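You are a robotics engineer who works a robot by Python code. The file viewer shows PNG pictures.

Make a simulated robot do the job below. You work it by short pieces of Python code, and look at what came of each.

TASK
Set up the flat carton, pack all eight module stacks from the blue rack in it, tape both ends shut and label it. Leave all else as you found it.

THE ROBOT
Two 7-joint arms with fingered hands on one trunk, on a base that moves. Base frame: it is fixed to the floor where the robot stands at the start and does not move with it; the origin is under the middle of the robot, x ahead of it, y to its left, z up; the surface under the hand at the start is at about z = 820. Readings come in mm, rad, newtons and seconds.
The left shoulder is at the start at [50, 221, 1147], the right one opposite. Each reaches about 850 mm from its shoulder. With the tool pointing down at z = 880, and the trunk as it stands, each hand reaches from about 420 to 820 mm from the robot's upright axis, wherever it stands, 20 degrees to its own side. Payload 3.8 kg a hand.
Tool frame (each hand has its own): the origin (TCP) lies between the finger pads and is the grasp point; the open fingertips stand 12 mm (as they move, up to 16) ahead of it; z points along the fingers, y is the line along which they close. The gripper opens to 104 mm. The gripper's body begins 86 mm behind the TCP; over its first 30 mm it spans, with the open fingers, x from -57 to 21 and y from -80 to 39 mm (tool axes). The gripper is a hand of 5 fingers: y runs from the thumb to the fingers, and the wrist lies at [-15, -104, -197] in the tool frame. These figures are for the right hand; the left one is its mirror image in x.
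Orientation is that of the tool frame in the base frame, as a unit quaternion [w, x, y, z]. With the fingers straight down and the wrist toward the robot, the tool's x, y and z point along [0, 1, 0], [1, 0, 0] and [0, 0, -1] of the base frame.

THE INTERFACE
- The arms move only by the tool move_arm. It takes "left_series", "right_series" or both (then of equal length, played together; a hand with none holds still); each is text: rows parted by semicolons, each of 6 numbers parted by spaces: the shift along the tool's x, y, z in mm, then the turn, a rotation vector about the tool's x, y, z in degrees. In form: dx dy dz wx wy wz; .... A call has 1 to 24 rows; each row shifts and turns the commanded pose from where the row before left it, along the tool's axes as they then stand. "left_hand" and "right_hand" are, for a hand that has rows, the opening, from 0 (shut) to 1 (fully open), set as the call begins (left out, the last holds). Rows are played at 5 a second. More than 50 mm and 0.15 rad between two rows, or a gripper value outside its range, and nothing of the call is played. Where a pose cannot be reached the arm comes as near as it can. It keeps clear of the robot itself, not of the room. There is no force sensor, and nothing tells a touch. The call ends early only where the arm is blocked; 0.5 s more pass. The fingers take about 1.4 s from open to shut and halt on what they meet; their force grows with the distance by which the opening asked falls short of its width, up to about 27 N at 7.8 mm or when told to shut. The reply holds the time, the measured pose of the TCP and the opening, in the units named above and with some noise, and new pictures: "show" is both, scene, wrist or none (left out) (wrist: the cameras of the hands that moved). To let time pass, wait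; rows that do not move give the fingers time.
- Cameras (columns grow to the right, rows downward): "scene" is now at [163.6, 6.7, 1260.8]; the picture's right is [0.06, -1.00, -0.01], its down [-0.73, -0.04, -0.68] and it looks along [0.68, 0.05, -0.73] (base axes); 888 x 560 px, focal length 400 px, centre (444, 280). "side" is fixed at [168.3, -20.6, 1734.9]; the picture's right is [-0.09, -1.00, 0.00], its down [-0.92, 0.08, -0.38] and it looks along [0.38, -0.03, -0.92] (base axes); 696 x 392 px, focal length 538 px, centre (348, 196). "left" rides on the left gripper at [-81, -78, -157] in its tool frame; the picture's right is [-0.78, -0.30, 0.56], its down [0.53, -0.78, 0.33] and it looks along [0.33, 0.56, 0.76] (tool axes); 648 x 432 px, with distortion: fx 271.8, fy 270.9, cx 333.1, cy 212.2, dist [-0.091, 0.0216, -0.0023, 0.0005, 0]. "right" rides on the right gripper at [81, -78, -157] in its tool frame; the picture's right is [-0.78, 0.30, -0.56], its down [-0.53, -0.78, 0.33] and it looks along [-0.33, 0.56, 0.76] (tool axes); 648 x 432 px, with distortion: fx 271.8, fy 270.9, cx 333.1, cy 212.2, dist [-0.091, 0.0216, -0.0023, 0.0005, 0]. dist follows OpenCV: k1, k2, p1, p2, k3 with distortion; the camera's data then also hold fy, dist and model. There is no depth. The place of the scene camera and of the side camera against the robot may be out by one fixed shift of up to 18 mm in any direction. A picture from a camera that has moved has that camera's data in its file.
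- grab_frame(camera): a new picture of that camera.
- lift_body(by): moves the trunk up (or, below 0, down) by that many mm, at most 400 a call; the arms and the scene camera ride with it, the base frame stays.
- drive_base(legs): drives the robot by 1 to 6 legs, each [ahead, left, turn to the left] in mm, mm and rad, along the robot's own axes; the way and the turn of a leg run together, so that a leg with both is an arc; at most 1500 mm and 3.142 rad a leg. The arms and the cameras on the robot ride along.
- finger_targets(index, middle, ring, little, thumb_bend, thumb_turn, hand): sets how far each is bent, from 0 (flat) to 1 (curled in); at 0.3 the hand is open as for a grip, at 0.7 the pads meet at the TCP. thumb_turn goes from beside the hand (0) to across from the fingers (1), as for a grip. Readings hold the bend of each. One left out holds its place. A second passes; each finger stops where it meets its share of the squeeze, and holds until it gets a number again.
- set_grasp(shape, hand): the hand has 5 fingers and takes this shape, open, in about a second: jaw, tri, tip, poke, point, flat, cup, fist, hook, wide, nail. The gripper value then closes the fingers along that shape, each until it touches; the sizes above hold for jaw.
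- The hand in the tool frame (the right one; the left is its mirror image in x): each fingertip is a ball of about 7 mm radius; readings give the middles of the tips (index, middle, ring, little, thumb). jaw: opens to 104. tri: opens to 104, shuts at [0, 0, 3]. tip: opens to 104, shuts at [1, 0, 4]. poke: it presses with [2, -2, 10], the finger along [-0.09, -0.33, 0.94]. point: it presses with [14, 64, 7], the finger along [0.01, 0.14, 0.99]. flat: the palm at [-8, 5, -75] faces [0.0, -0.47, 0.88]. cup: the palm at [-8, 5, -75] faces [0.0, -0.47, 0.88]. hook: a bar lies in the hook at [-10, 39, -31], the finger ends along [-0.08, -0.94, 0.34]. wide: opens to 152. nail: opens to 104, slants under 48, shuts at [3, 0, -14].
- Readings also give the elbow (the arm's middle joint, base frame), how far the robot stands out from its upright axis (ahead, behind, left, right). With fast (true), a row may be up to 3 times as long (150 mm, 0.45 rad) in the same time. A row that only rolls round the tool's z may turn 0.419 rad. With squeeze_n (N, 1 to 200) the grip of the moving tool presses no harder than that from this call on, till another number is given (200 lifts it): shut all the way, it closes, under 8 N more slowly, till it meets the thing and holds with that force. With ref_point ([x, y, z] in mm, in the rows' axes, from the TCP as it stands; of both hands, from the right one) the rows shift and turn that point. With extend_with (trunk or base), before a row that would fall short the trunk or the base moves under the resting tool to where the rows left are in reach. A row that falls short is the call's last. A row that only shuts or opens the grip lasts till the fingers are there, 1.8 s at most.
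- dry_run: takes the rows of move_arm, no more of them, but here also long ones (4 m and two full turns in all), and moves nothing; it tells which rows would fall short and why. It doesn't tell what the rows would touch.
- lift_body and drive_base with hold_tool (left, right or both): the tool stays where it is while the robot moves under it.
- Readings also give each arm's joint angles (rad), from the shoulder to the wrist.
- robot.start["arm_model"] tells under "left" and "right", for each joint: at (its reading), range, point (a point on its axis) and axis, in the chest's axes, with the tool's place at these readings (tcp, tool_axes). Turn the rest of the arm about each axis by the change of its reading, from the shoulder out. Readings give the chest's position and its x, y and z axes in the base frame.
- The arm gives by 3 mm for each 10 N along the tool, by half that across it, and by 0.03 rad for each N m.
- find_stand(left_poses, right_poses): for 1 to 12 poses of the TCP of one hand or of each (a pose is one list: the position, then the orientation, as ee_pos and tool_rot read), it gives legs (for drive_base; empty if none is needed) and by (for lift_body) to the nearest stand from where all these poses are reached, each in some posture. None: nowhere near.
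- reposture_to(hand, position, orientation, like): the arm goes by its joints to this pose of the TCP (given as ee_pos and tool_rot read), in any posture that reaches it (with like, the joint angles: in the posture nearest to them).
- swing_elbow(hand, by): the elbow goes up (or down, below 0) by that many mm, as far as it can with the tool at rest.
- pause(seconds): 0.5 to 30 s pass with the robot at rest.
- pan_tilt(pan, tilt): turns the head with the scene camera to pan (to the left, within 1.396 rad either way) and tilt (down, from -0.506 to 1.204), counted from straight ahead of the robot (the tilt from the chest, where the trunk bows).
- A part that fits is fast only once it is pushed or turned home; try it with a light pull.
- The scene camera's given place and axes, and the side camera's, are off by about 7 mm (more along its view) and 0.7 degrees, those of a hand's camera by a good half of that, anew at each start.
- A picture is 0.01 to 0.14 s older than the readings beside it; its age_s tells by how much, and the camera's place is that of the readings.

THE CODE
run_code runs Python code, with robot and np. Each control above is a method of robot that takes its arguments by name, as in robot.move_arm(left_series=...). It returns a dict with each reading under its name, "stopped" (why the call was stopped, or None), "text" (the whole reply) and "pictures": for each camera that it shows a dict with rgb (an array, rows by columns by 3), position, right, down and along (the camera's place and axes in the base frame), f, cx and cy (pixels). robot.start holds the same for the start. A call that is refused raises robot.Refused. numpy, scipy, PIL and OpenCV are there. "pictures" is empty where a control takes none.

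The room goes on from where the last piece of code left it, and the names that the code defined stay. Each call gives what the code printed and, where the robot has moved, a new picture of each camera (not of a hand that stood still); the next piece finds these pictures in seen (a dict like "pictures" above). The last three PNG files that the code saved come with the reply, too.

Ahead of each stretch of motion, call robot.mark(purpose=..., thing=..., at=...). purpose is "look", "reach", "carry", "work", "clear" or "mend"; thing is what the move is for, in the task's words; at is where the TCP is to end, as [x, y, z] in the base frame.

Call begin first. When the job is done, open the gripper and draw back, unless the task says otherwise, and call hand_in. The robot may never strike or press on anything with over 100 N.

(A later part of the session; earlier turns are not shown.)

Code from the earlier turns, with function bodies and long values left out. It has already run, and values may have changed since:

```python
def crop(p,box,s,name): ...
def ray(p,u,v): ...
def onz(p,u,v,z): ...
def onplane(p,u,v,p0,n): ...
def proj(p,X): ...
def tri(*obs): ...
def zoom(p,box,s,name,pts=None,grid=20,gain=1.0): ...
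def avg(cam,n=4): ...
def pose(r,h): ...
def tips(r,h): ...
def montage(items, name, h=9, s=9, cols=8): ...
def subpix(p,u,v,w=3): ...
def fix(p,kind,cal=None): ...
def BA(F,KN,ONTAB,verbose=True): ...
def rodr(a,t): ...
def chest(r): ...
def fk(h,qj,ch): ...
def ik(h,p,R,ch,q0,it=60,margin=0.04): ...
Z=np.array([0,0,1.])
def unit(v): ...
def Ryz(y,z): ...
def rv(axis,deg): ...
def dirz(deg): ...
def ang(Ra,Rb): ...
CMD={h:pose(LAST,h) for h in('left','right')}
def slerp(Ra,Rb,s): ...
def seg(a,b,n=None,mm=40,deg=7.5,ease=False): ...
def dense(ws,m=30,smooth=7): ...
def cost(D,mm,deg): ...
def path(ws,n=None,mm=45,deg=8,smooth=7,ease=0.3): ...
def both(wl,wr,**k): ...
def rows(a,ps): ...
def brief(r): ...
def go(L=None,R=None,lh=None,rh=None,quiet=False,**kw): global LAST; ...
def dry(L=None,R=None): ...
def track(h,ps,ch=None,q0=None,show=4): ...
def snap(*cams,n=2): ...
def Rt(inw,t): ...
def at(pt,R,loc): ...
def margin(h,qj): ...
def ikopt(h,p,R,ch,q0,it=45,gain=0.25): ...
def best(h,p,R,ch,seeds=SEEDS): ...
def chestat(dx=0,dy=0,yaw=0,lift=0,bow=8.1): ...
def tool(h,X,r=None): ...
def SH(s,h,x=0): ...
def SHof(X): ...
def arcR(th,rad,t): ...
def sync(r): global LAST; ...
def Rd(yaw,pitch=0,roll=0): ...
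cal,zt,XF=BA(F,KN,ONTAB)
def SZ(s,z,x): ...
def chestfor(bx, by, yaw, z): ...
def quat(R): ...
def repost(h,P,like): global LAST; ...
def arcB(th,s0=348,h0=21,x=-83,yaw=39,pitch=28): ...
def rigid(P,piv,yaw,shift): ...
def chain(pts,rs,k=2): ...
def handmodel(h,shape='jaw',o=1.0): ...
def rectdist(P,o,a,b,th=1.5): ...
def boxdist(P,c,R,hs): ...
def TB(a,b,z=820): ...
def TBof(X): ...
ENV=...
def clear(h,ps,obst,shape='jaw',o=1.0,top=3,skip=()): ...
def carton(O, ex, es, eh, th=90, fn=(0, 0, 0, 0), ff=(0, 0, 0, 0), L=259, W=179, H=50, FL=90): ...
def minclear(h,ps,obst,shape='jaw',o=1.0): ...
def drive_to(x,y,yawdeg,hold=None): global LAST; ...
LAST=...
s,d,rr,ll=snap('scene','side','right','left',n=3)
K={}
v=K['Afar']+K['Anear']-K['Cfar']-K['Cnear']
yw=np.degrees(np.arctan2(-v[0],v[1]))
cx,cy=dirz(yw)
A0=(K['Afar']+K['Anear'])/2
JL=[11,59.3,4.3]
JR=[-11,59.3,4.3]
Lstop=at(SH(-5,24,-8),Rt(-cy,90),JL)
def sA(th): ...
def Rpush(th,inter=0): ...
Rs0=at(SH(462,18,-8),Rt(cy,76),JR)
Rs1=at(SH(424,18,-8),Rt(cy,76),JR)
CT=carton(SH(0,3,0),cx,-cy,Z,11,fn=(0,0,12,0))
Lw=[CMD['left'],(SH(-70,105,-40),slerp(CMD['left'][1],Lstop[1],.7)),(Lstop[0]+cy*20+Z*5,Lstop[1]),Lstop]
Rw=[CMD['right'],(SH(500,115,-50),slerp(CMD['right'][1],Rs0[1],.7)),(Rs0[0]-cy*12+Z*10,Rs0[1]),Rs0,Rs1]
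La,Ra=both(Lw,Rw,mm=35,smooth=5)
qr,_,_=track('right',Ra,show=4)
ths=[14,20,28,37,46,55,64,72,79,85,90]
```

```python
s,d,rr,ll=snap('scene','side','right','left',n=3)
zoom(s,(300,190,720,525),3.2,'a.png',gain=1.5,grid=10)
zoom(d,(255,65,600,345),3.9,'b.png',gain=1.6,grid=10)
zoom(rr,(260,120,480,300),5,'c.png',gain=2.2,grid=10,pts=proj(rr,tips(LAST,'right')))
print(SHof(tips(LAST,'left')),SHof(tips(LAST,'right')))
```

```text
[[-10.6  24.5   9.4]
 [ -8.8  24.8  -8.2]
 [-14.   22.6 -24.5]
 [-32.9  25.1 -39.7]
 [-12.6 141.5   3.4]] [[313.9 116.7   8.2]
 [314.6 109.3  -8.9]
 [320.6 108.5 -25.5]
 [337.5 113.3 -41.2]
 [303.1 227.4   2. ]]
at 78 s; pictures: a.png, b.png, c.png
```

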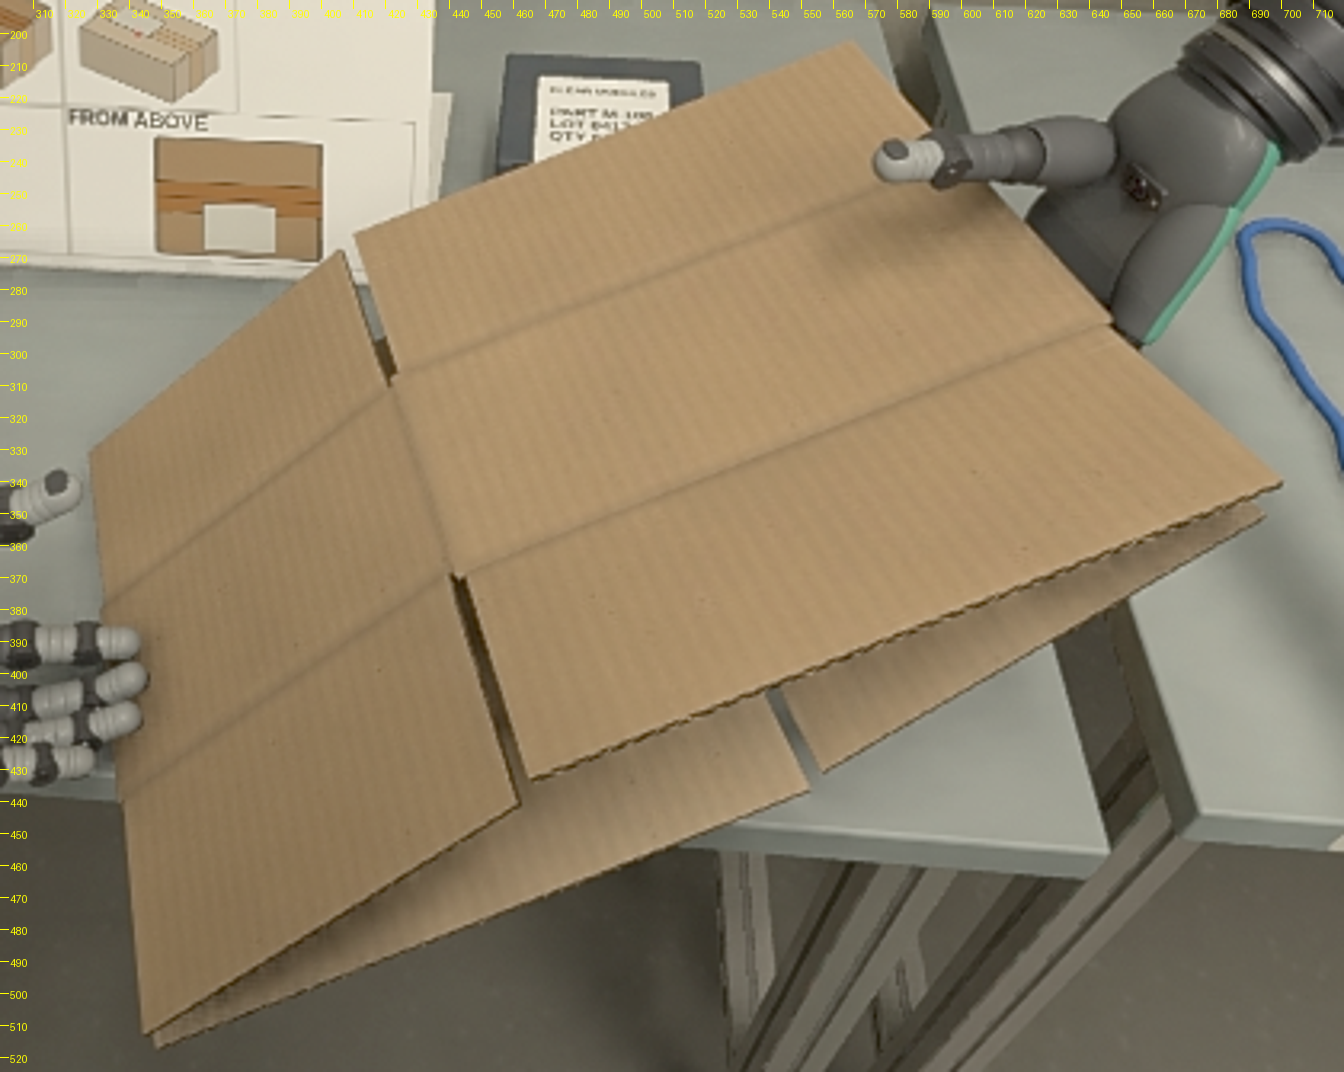

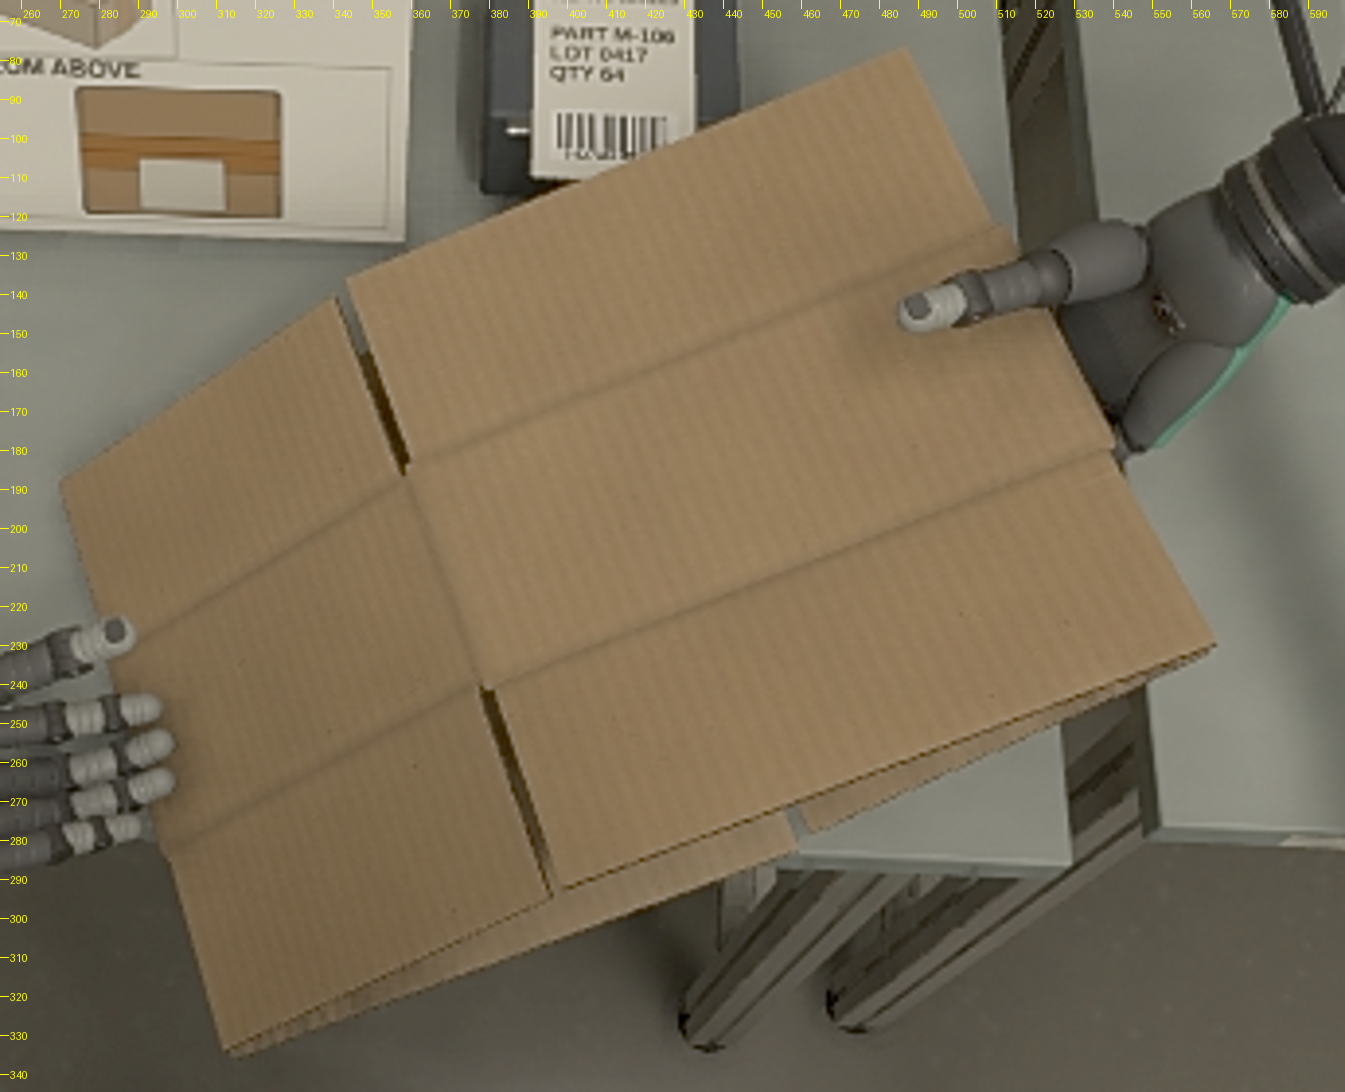

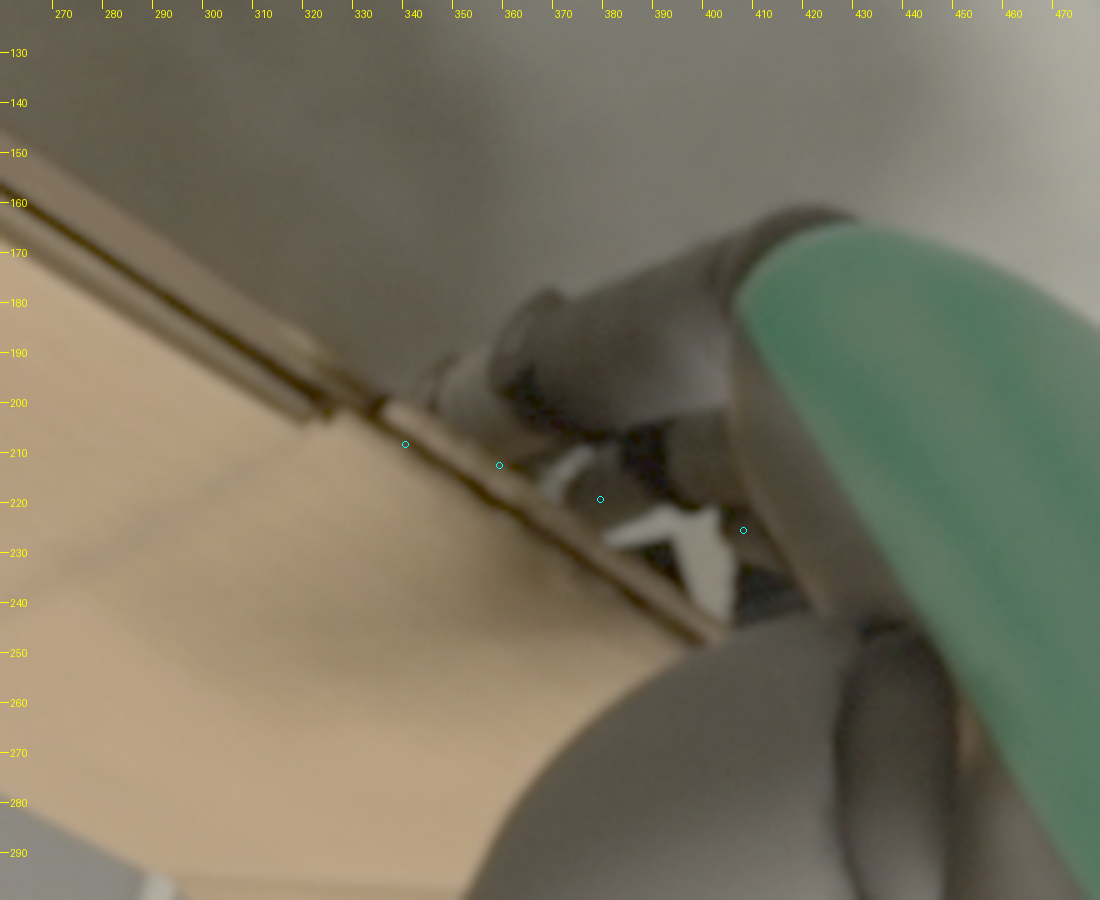

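```python
K={}
for nm,o in[('Anear',[(s,336.5,440),(d,297,285)]),('Bfar',[(s,422,308),(d,358.5,185)]),('Bnear',[(s,442,369),(d,379,241)]),('Cfar',[(d,511,122.5),(rr,324,203)]),('Cnear',[(s,647,290),(d,540,178.5)]),('DAc',[(s,552.5,436),(d,459,282)]),('FL',[(s,327.3,331),(d,269.7,188),(ll,448,81)]),('NL',[(s,344,511),(d,311.3,333.5)]),('FR',[(s,565.5,201.7),(d,486.3,76.5),(rr,110,73)]),('lipR',[(s,700,340),(d,566.5,229.5)]),('CDc',[(s,694.5,350)]*1+[(d,563,231.5)])]:
    K[nm],e=tri(*o); print(nm,K[nm],e,SHof(K[nm]))
```

```text
Anear [386.2  60.2 837.5] [0.5, 0.5] [[-20.5  17.5 -56.7]]
Bfar [517.6 -54.4 937.8] [0.4, 0.4] [[120.9 117.8  45.3]]
Bnear [420.4 -77.5 938.1] [0.3, 0.3] [[121.4 118.1 -54.7]]
Cfar [ 577.4 -299.3  998.5] [0.8, 0.8] [[373.  178.5  48. ]]
Cnear [ 478.2 -323.5  999.8] [0.9, 0.9] [[374.  179.8 -54.1]]
DAc [ 357.6 -202.7  886.2] [0.6, 0.6] [[ 229.1   66.2 -144.2]]
FL [573.4 103.6 828.2] [0.5, 0.7, 0.9] [[-20.3   8.2 135.4]]
NL [305.1  40.9 831.3] [0.6, 0.6] [[ -20.1   11.3 -140.1]]
FR [ 664.  -275.2 1001.4] [0.9, 0.7, 1.2] [[369.1 181.4 137.7]]
lipR [ 390.3 -335.3 1017.6] [0.3, 0.3] [[ 365.6  197.6 -142.4]]
CDc [ 393.7 -339.9  996.3] [1.2, 1.2] [[ 370.9  176.3 -140.1]]
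at 78 s; pictures: none, as the robot has not moved
```

```python
def Rtip(s_,h_,t): return at(SH(s_,h_,-8),Rt(cy,t),JR)
go(R=[Rtip(312,108,85),Rtip(305,108,86),Rtip(298,108,87),Rtip(291,108,88)])
print(SHof(tips(LAST,'left')),SHof(tips(LAST,'right')))
```

```text
left [446.4  66.8 902.2] err [-0.5  4.  -1.1] 0.3deg w 98.8 q [0.97, 1.18, -1.44, 1.82, 2.21, -0.64, 1.76] elb [133.0, 413.0, 1145.0]
right [ 517.8 -231.7  987.8] err [2.3 0.1 0.4] 0.6deg w 101.1 q [0.64, 0.65, -0.29, 1.36, 1.63, -1.77, 1.71] elb [221.0, -454.0, 1047.0]
t 79.0 stopped None chest [9.7, -72.8, 1232.3] base [20.9, -72.8, 0.053]
[[ -9.7  27.1   9.2]
 [ -9.2  23.1  -6.8]
 [-13.6  22.7 -24.4]
 [-32.6  25.2 -39.7]
 [-12.2 141.6   3.5]] [[292.2 114.4  11.3]
 [291.3 109.2  -5.8]
 [297.2 108.1 -22.3]
 [314.3 111.6 -38.1]
 [288.9 227.9   5.6]]
at 79 s; pictures: scene, right, left, side
```

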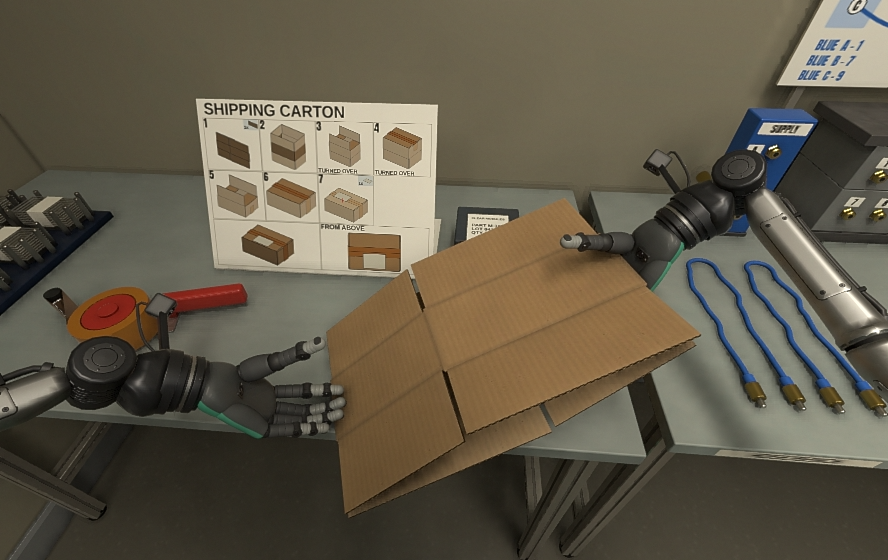

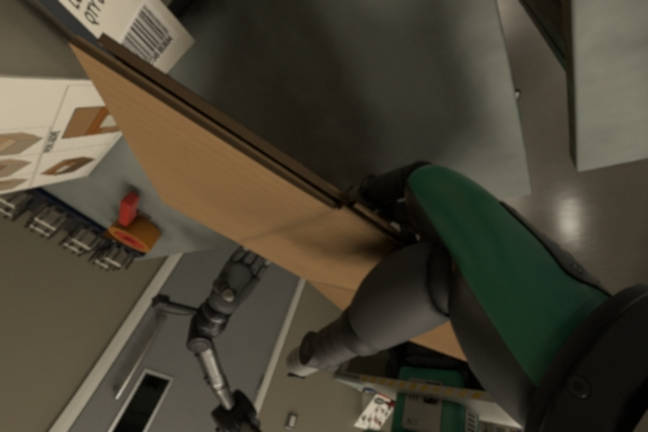

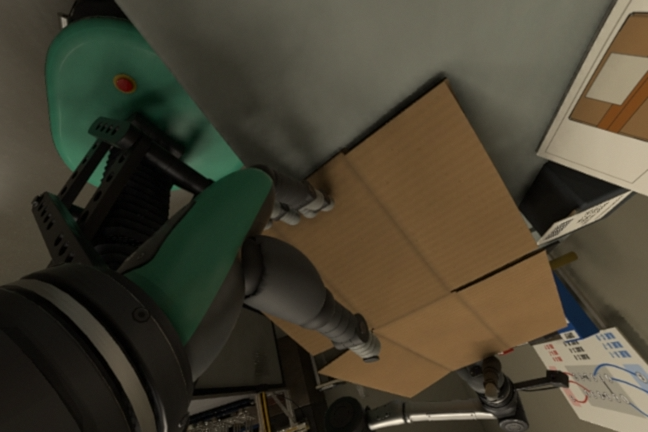

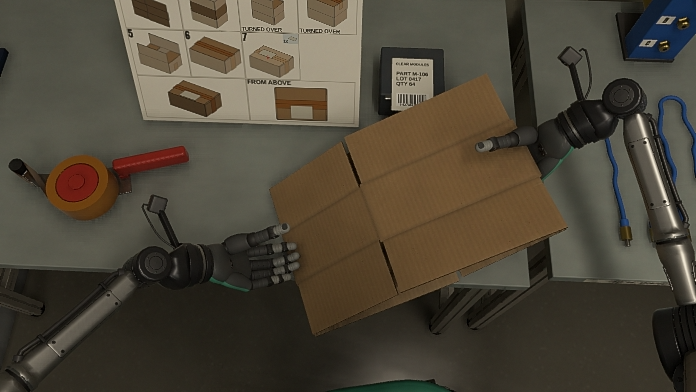

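```python
s,d,rr,ll=snap('scene','side','right','left',n=3)
zoom(s,(540,190,720,370),5,'a.png',gain=1.7,grid=10)
zoom(d,(460,65,600,245),5,'b.png',gain=1.8,grid=10)
zoom(rr,(260,120,480,300),5,'c.png',gain=2.2,grid=10,pts=proj(rr,tips(LAST,'right')))
```

```text
at 79 s; pictures: a.png, b.png, c.png
```

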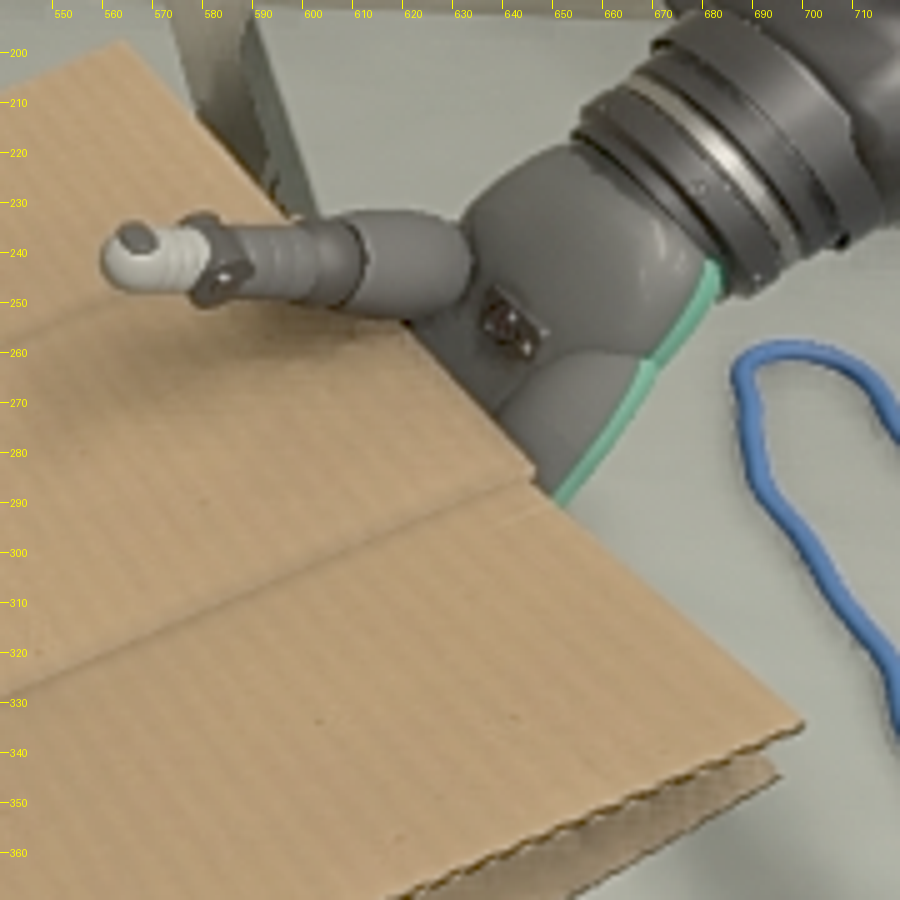

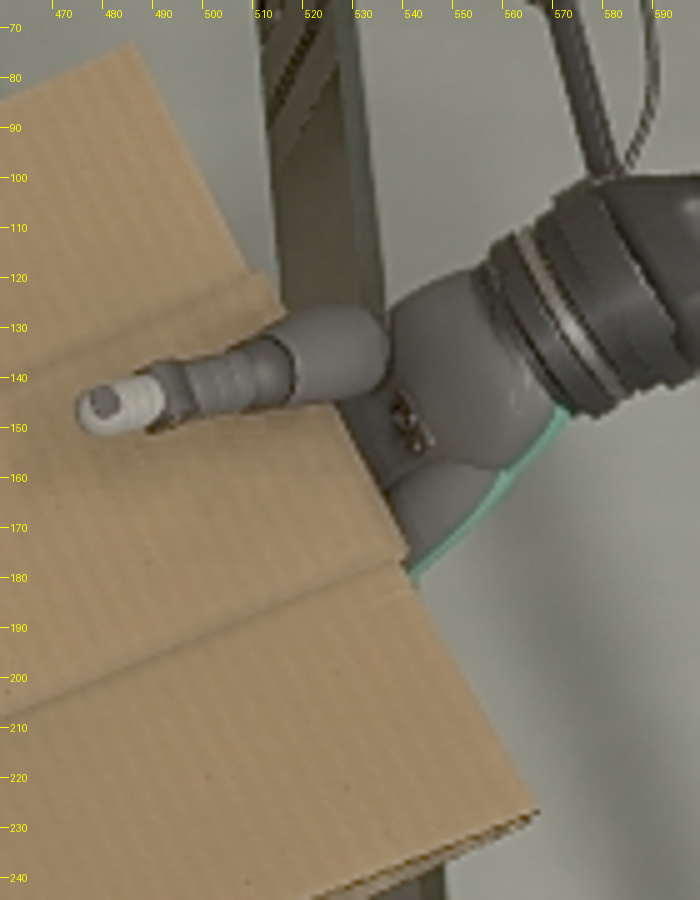

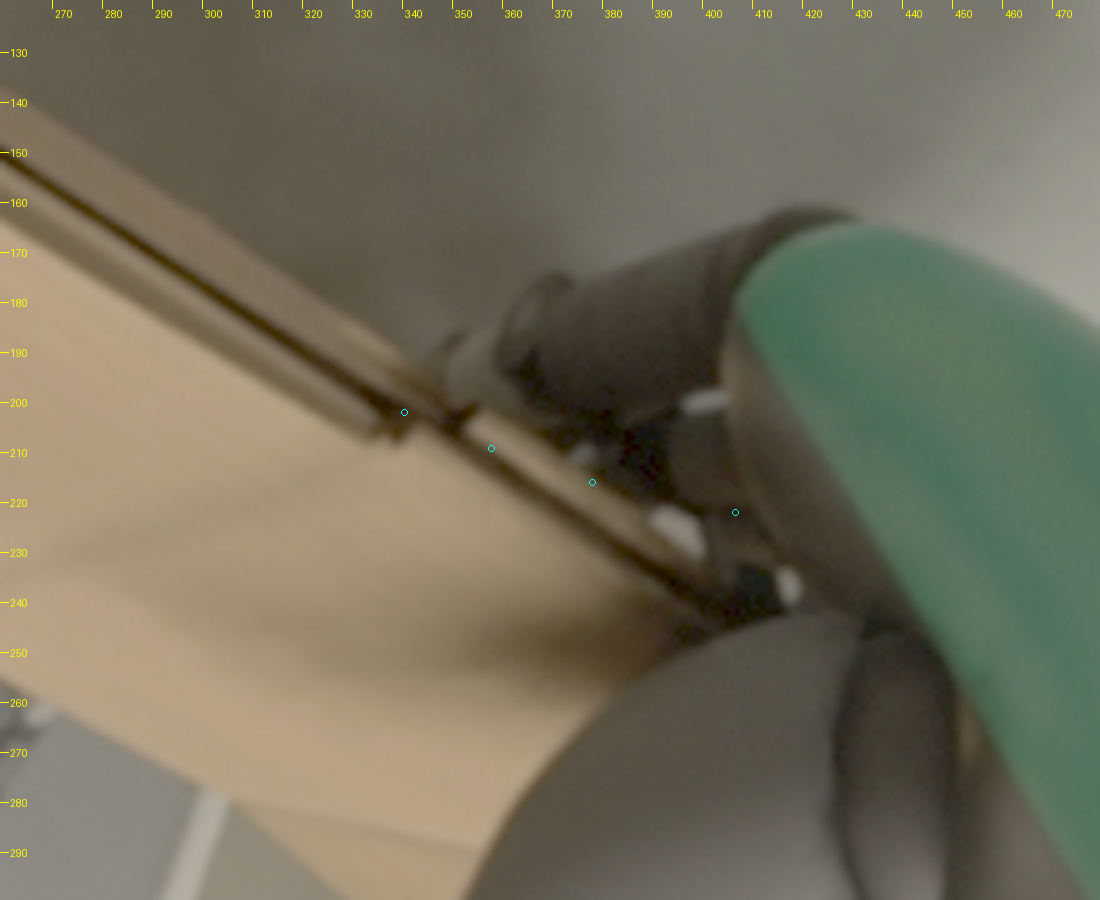

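```python
import inspect
ps=snap('scene','side','left','right',n=2)
print(type(ps))
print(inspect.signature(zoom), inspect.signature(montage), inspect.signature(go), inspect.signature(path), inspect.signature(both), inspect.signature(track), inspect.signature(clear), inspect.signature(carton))
```

```text
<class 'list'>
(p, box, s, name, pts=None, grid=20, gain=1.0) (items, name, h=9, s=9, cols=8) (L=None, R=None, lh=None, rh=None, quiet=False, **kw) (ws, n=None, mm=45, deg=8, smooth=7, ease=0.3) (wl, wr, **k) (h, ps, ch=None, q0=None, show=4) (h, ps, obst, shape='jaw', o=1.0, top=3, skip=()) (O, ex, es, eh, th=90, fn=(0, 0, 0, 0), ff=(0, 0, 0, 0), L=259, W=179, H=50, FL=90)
at 79 s; pictures: none, as the robot has not moved
```

```python
from PIL import Image
S,D_,Lc,Rc=ps
for n,p in zip(('s','d','r'),(S,D_,Rc)):
    Image.fromarray(np.clip(p['rgb'],0,255).astype(np.uint8)).resize((p['rgb'].shape[1]*3//2,p['rgb'].shape[0]*3//2)).save(f'/tmp/{n}.png')
```

```text
at 79 s; pictures: s.png, d.png, r.png
```

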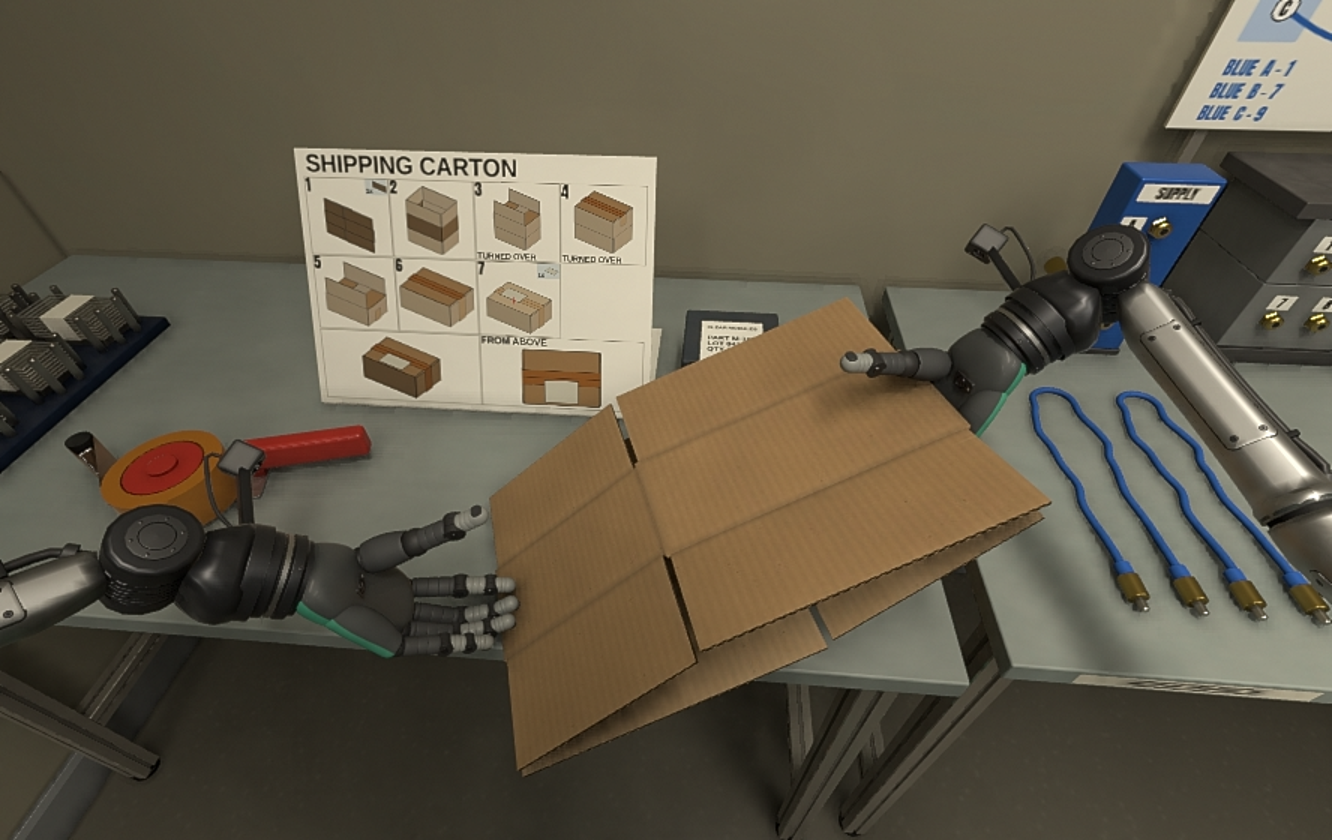

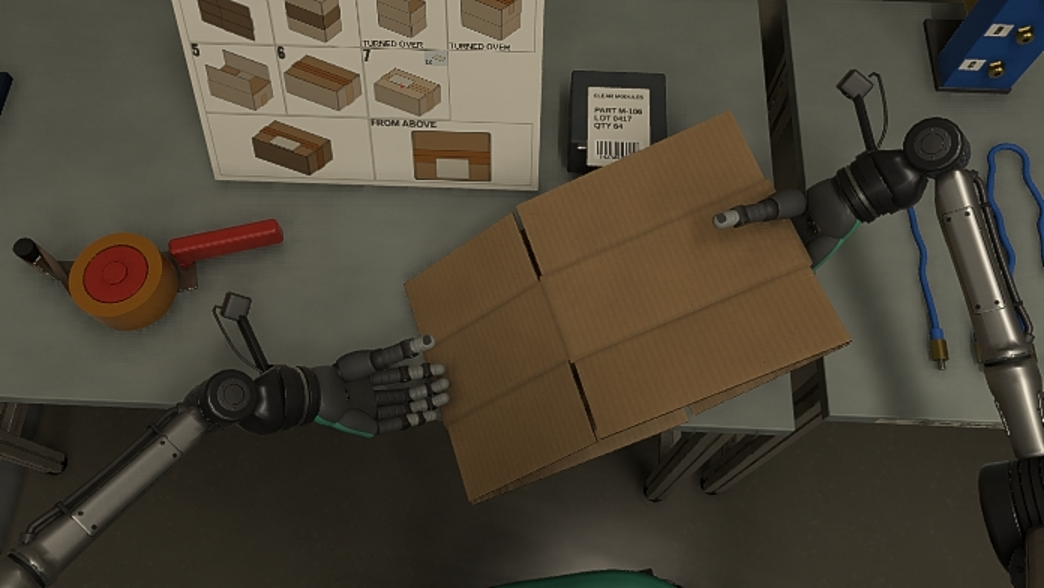

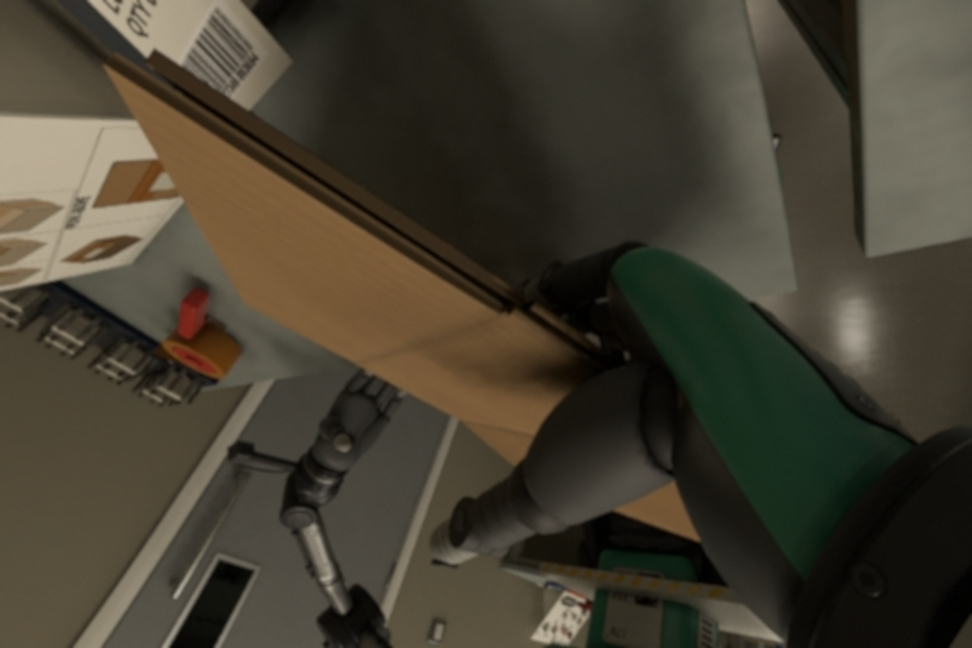

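```python
def RC(s,h,t,y=-10,z=-78): return at(SH(s,h,-8),Rt(cy,t),[-11,y,z])
print(tool('right',SH(373,185,-8)), CMD['right'][0])
ws=[CMD['right'],RC(366,184,72,-13),RC(358,183,64),RC(342,183,59)]
Rp=path(ws,mm=14,deg=5)
print(len(Rp)); track('right',Rp,show=3)
robot.mark(purpose='work',thing='flat carton',at=Rp[-1][0].round().tolist())
go(R=Rp)
print([SHof(x).round() for x in tips(LAST,'left')],[SHof(x).round() for x in tips(LAST,'right')])
```

```text
[-13.1 -13.7 -80.1] [ 515.5 -231.8  987.4]
7
right 0 [ 515.6 -232.3  983.2] [0.64, 0.68, -0.32, 1.4, 1.61, -1.76, 1.72] e 0 0 elb [ 221. -459. 1050.] wr [ 543. -418. 1106.]
right 3 [ 515.9 -233.6  966.9] [0.7, 0.75, -0.46, 1.5, 1.49, -1.71, 1.8] e 0 0 elb [ 225. -473. 1067.] wr [ 536. -386. 1130.]
right 6 [ 512.6 -219.2  954.3] [0.77, 0.78, -0.61, 1.61, 1.36, -1.7, 1.94] e 0 0 elb [ 233. -475. 1079.] wr [ 524. -335. 1145.]
left [446.5  68.5 904.7] err [-0.4  5.7  1.4] 0.3deg w 97.7 q [0.97, 1.18, -1.45, 1.82, 2.2, -0.64, 1.77] elb [132.0, 414.0, 1150.0]
right [ 511.  -218.8  954.3] err [-1.6  0.4  0. ] 0.1deg w 96.0 q [0.71, 0.7, -0.5, 1.61, 1.27, -1.77, 1.92] elb [232.0, -460.0, 1062.0]
t 80.9 stopped None chest [8.4, -72.5, 1233.0] base [20.9, -72.7, 0.053]
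[array([[-11.,  30.,  10.]]), array([[-12.,  30.,  -7.]]), array([[-15.,  25., -24.]]), array([[-34.,  28., -39.]]), array([[-14., 144.,   4.]])] [array([[307.,  83.,   7.]]), array([[305.,  82.,  -9.]]), array([[311.,  83., -26.]]), array([[325.,  94., -41.]]), array([[248., 185.,   1.]])]
at 81 s; pictures: scene, right, left, side
```

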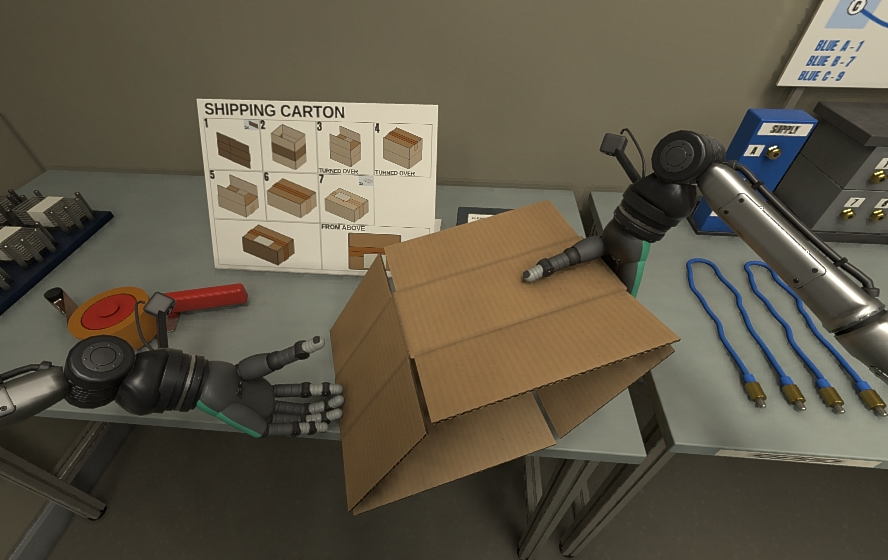

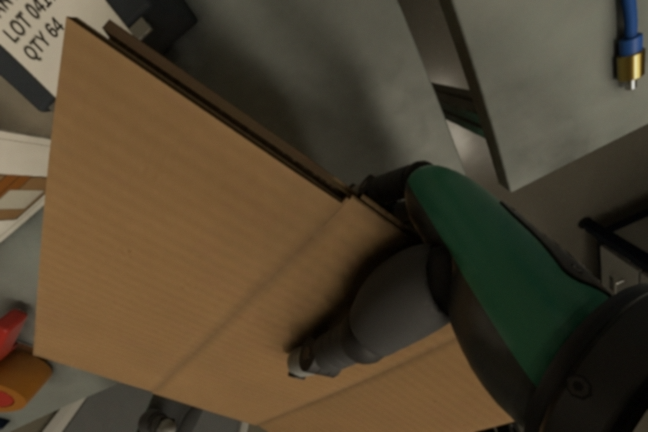

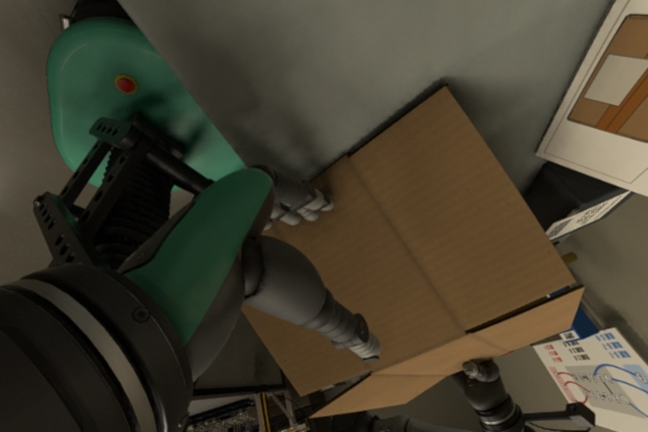

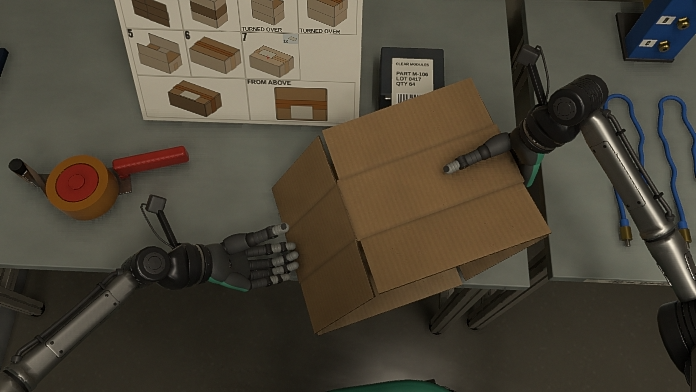

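```python
S,D_,Lc,Rc=snap('scene','side','left','right',n=2)
for nm,a,b in [('Bnear',(431,421),(376,294)),('Cnear',(680,342),(549,231)),('Anear',(352,512),(318,333)),('Bfar',(385,247),(323,129)),('Cfar',(548,201),(470,79)),('Dnear',(555,441),(462,281))]:
    X=tri((S,*a),(D_,*b)); print(nm, X if not isinstance(X,tuple) else X, SHof(X[0] if isinstance(X,tuple) else X).round())
zoom(S,(300,180,700,540),2.5,'/tmp/a.png')
```

```text
Bnear (array([327. , -62.4, 995.1]), [2.2, 2.2]) [[  85.  175. -142.]]
Cnear (array([ 388.4, -311.7, 1018.8]), [2.6, 2.6]) [[ 342.  199. -139.]]
Anear (array([303.9,  30.8, 831.3]), [0.9, 0.9]) [[ -11.   11. -144.]]
Bfar (array([604.6,  -3.5, 974.3]), [0.1, 0.1]) [[ 91. 154. 142.]]
Cfar (array([ 656. , -245.1, 1010. ]), [0.5, 0.5]) [[338. 190. 137.]]
Dnear (array([ 367.9, -216.6,  845.8]), [0.1, 0.1]) [[ 245.   26. -137.]]
at 84 s; pictures: a.png
```

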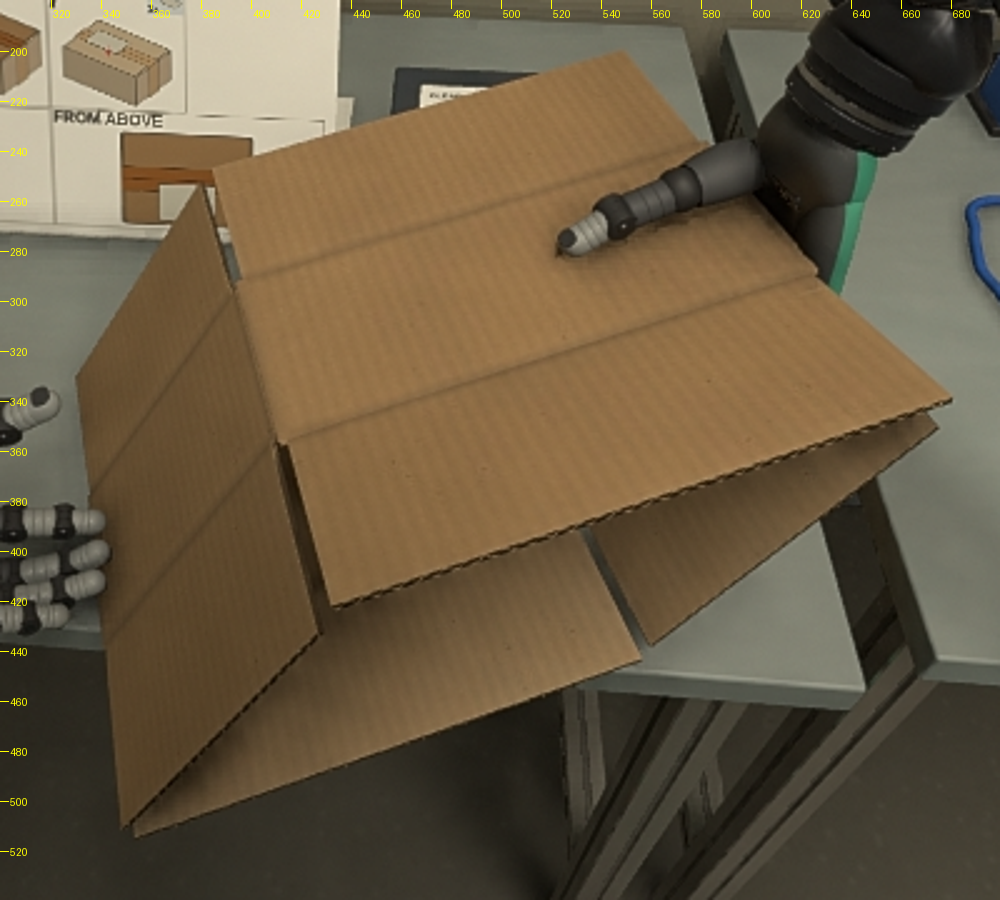

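```python
wr=[CMD['right'],RC(320,186,55,-6,-73),RC(292,186,50,0,-58),RC(266,186,46,0,-45)]
wl=[CMD['left'],at(SH(-13,31,-8),Rt(-cy,90),JL)]
Rp=path(wr,mm=16,deg=5); Lp=path(wl,n=len(Rp))
print(len(Rp)); track('right',Rp,show=3)
robot.mark(purpose='work',thing='flat carton',at=Rp[-1][0].round().tolist())
go(L=Lp,R=Rp)
print([SHof(x).round() for x in tips(LAST,'left')],[SHof(x).round() for x in tips(LAST,'right')])
```

```text
4
right 0 [ 510.1 -208.7  957.7] [0.75, 0.7, -0.55, 1.64, 1.25, -1.78, 1.97] e 0 0 elb [ 236. -458. 1066.] wr [ 520. -316. 1154.]
right 3 [ 502.  -173.8  974.7] [0.89, 0.66, -0.73, 1.73, 1.17, -1.85, 2.16] e 0 0 elb [ 262. -445. 1084.] wr [ 503. -245. 1187.]
left [443.7  75.7 906.8] err [-1.4  5.1 -3.5] 0.5deg w 97.1 q [0.97, 1.21, -1.44, 1.83, 2.21, -0.65, 1.76] elb [128.0, 417.0, 1153.0]
right [ 502.1 -175.7  977.4] err [ 0.1 -1.9  2.7] 0.7deg w 96.1 q [0.92, 0.69, -0.76, 1.73, 1.21, -1.82, 2.17] elb [262.0, -452.0, 1094.0]
t 85.8 stopped None chest [8.5, -74.2, 1234.0] base [20.9, -72.8, 0.053]
[array([[-19.,  32.,   9.]]), array([[-22.,  15.,  -9.]]), array([[-23.,  27., -25.]]), array([[-42.,  30., -40.]]), array([[-21., 146.,   3.]])] [array([[277., 111.,   8.]]), array([[277., 110.,  -8.]]), array([[277., 113., -26.]]), array([[288., 128., -40.]]), array([[194., 201.,   2.]])]
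at 86 s; pictures: scene, right, left, side
```

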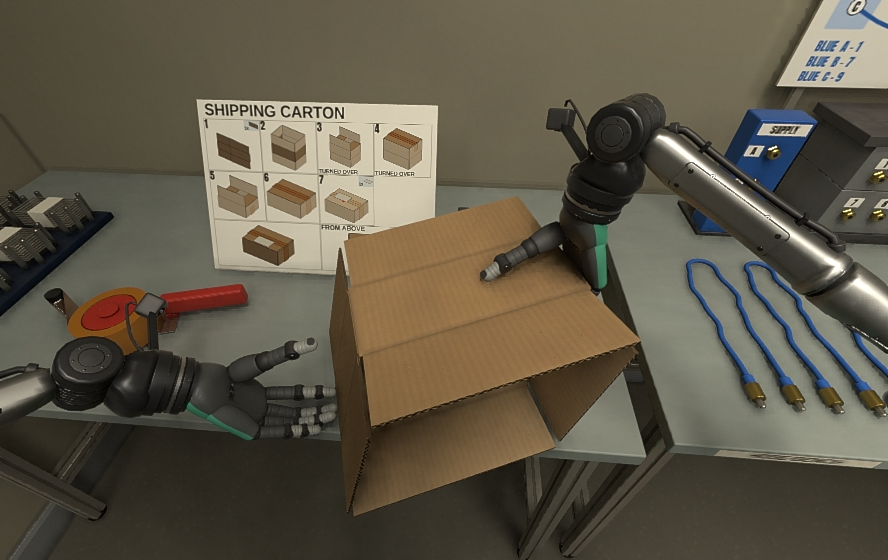

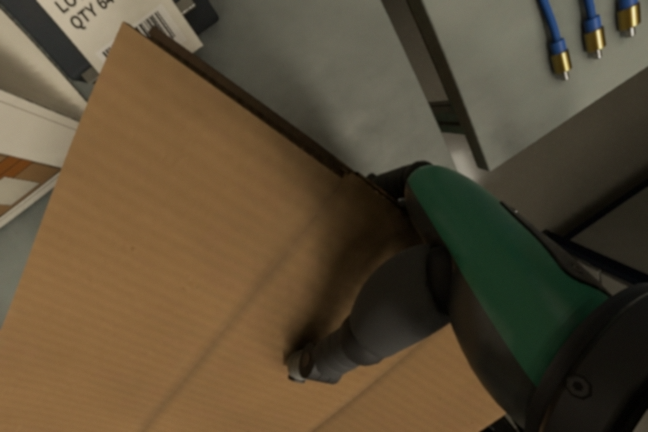

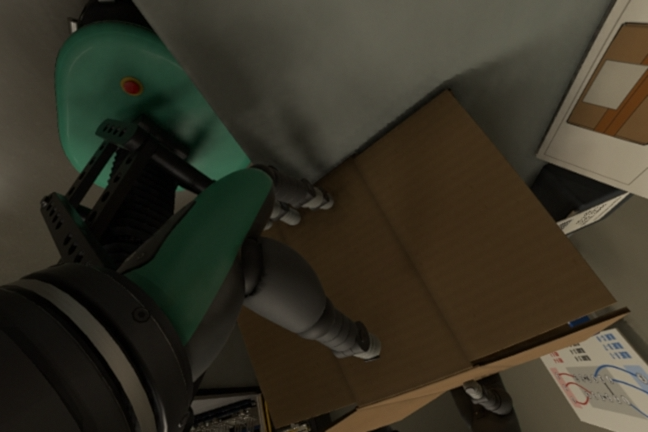

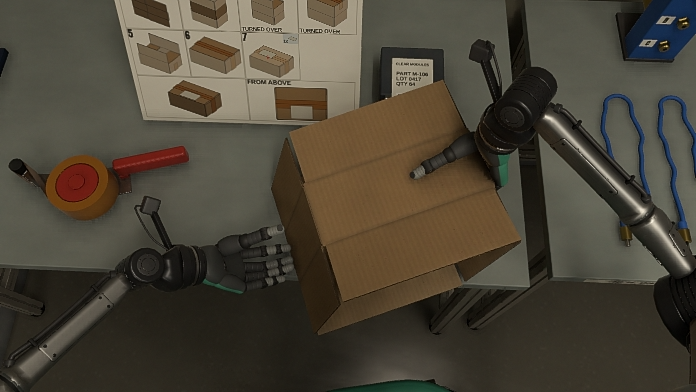

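```python
S,D_,Lc,Rc=snap('scene','side','left','right',n=2)
for nm,a,b in [('Bnear',(372,427),(342,300)),('Cnear',(639,342),(521,239)),('Anear',(352,514),(318,333)),('Bfar',(345,240),(289,132)),('Cfar',(520,197),(443,82)),('Dnear',(555,446),(461,284))]:
    X=tri((S,*a),(D_,*b)); print(nm, X, SHof(X[0]).round())
zoom(S,(220,180,680,540),2.5,'/tmp/a.png')
print(LAST['text'])
```

```text
Bnear (array([ 319.9,  -13.1, 1006.2]), [0.5, 0.5]) [[  36.  186. -138.]]
Cnear (array([ 375.2, -260.9, 1039.6]), [0.4, 0.4]) [[ 290.  220. -140.]]
Anear (array([304.6,  31.3, 825.4]), [1.2, 1.2]) [[ -11.    5. -143.]]
Bfar (array([ 587.9,   47.5, 1003.2]), [1.7, 1.7]) [[ 38. 183. 137.]]
Cfar (array([ 641.3, -197.5, 1028.9]), [1.8, 1.8]) [[288. 209. 133.]]
Dnear (array([ 362.8, -215. ,  845.5]), [1.0, 1.0]) [[ 242.   26. -142.]]
time_s: 85.8
left_ee_pos: [443.7, 75.7, 906.8]
left_tool_rot: [0.082, -0.082, 0.705, -0.7]
left_width: 97.1
left_shape: jaw
left_bend: [0.31, 0.23, 0.3, 0.3, 0.36, 0.97]
left_fingertips: [[-6.0, 55.2, 4.2], [12.2, 71.7, 1.1], [27.8, 59.5, -0.3], [43.0, 57.0, -19.3], [-0.1, -59.4, 0.9]]
left_joint angles: [0.967, 1.206, -1.44, 1.834, 2.211, -0.648, 1.758]
left_elbow: [128.2, 416.9, 1152.9]
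right_ee_pos: [502.1, -175.7, 977.4]
right_tool_rot: [-0.393, 0.912, 0.106, -0.046]
right_width: 96.1
right_shape: jaw
right_bend: [0.28, 0.28, 0.29, 0.3, 0.38, 0.97]
right_fingertips: [[5.6, 62.6, 1.5], [-10.4, 62.9, 2.6], [-29.0, 60.5, 0.7], [-42.9, 57.3, -18.3], [-0.1, -60.1, 0.0]]
right_joint angles: [0.918, 0.689, -0.759, 1.733, 1.211, -1.824, 2.169]
right_elbow: [262.5, -451.9, 1094.3]
left joints allow a turn about the tool's z of: [4.189, -1.92]
right joints allow a turn about the tool's z of: [1.222, -4.538]
trunk travel left (down, up): [-305.0, 151.0]
robot x, y, heading: [20.9, -72.8, 0.053]
stands out: [525.0, 357.0, 552.0, 471.0]
chest position: [8.5, -74.2, 1234.0]
chest axes: [[0.9967, 0.0535, -0.0615], [-0.0536, 0.9986, -0.0001], [0.0614, 0.0034, 0.9981]]
head pan, tilt: [-0.098, 0.721]
at 89 s; pictures: a.png
```

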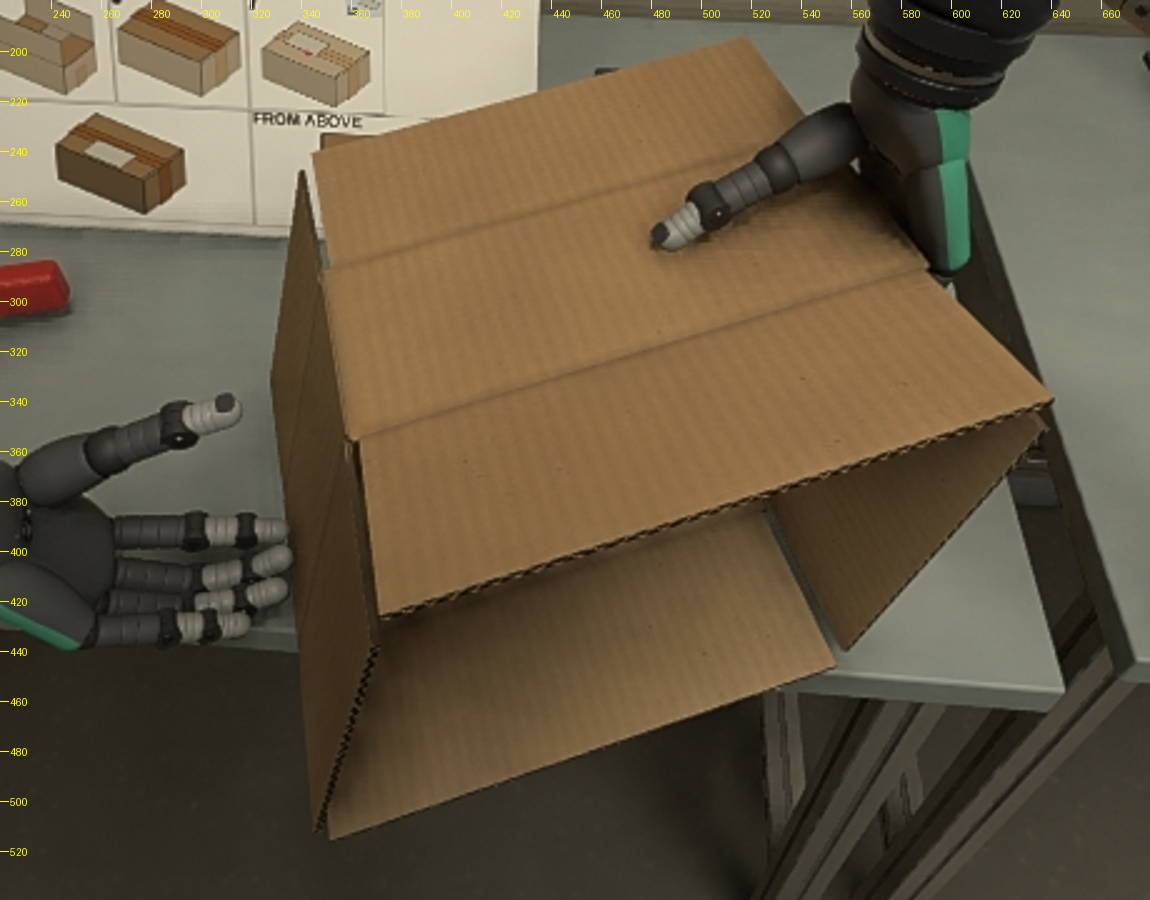

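```python
zoom(D_,(260,60,540,340),3.5,'/tmp/b.png')
zoom(Rc,(220,100,480,400),3,'/tmp/c.png',gain=1.5)
for nm,a,b in [('Cn crease',(591,286),(496,189)),('Bn crease',(362,356),(326,245)),('Bf crease',(350,288),(304,183))]:
    X=tri((S,*a),(D_,*b)); print(nm, X, SHof(X[0]).round(), tool('right',X[0]))
X=tri((Rc,343,174),(D_,468,132)); print(X,SHof(X[0]),tool('right',X[0]))
print(SHof(pose(LAST,'right')[0]))
```

```text
Cn crease (array([ 452.1, -241. , 1037.2]), [0.4, 0.4]) [[288. 217. -61.]] [-63.7  -7.7 -78.9]
Bn crease (array([401.5,   4.4, 998.2]), [0.4, 0.4]) [[ 37. 178. -54.]] [ -56.6 -151.3  129.9]
Bf crease (array([501.7,  30. , 997.5]), [0.5, 0.5]) [[ 35. 177.  49.]] [  46.8 -152.2  131.8]
(array([ 557.2, -222.3, 1016.7]), [1.0, 1.0]) [[293.5 196.7  45.8]] [ 42.9  11.3 -69.2]
[[235.5 157.4   2.7]]
at 89 s; pictures: b.png, c.png
```

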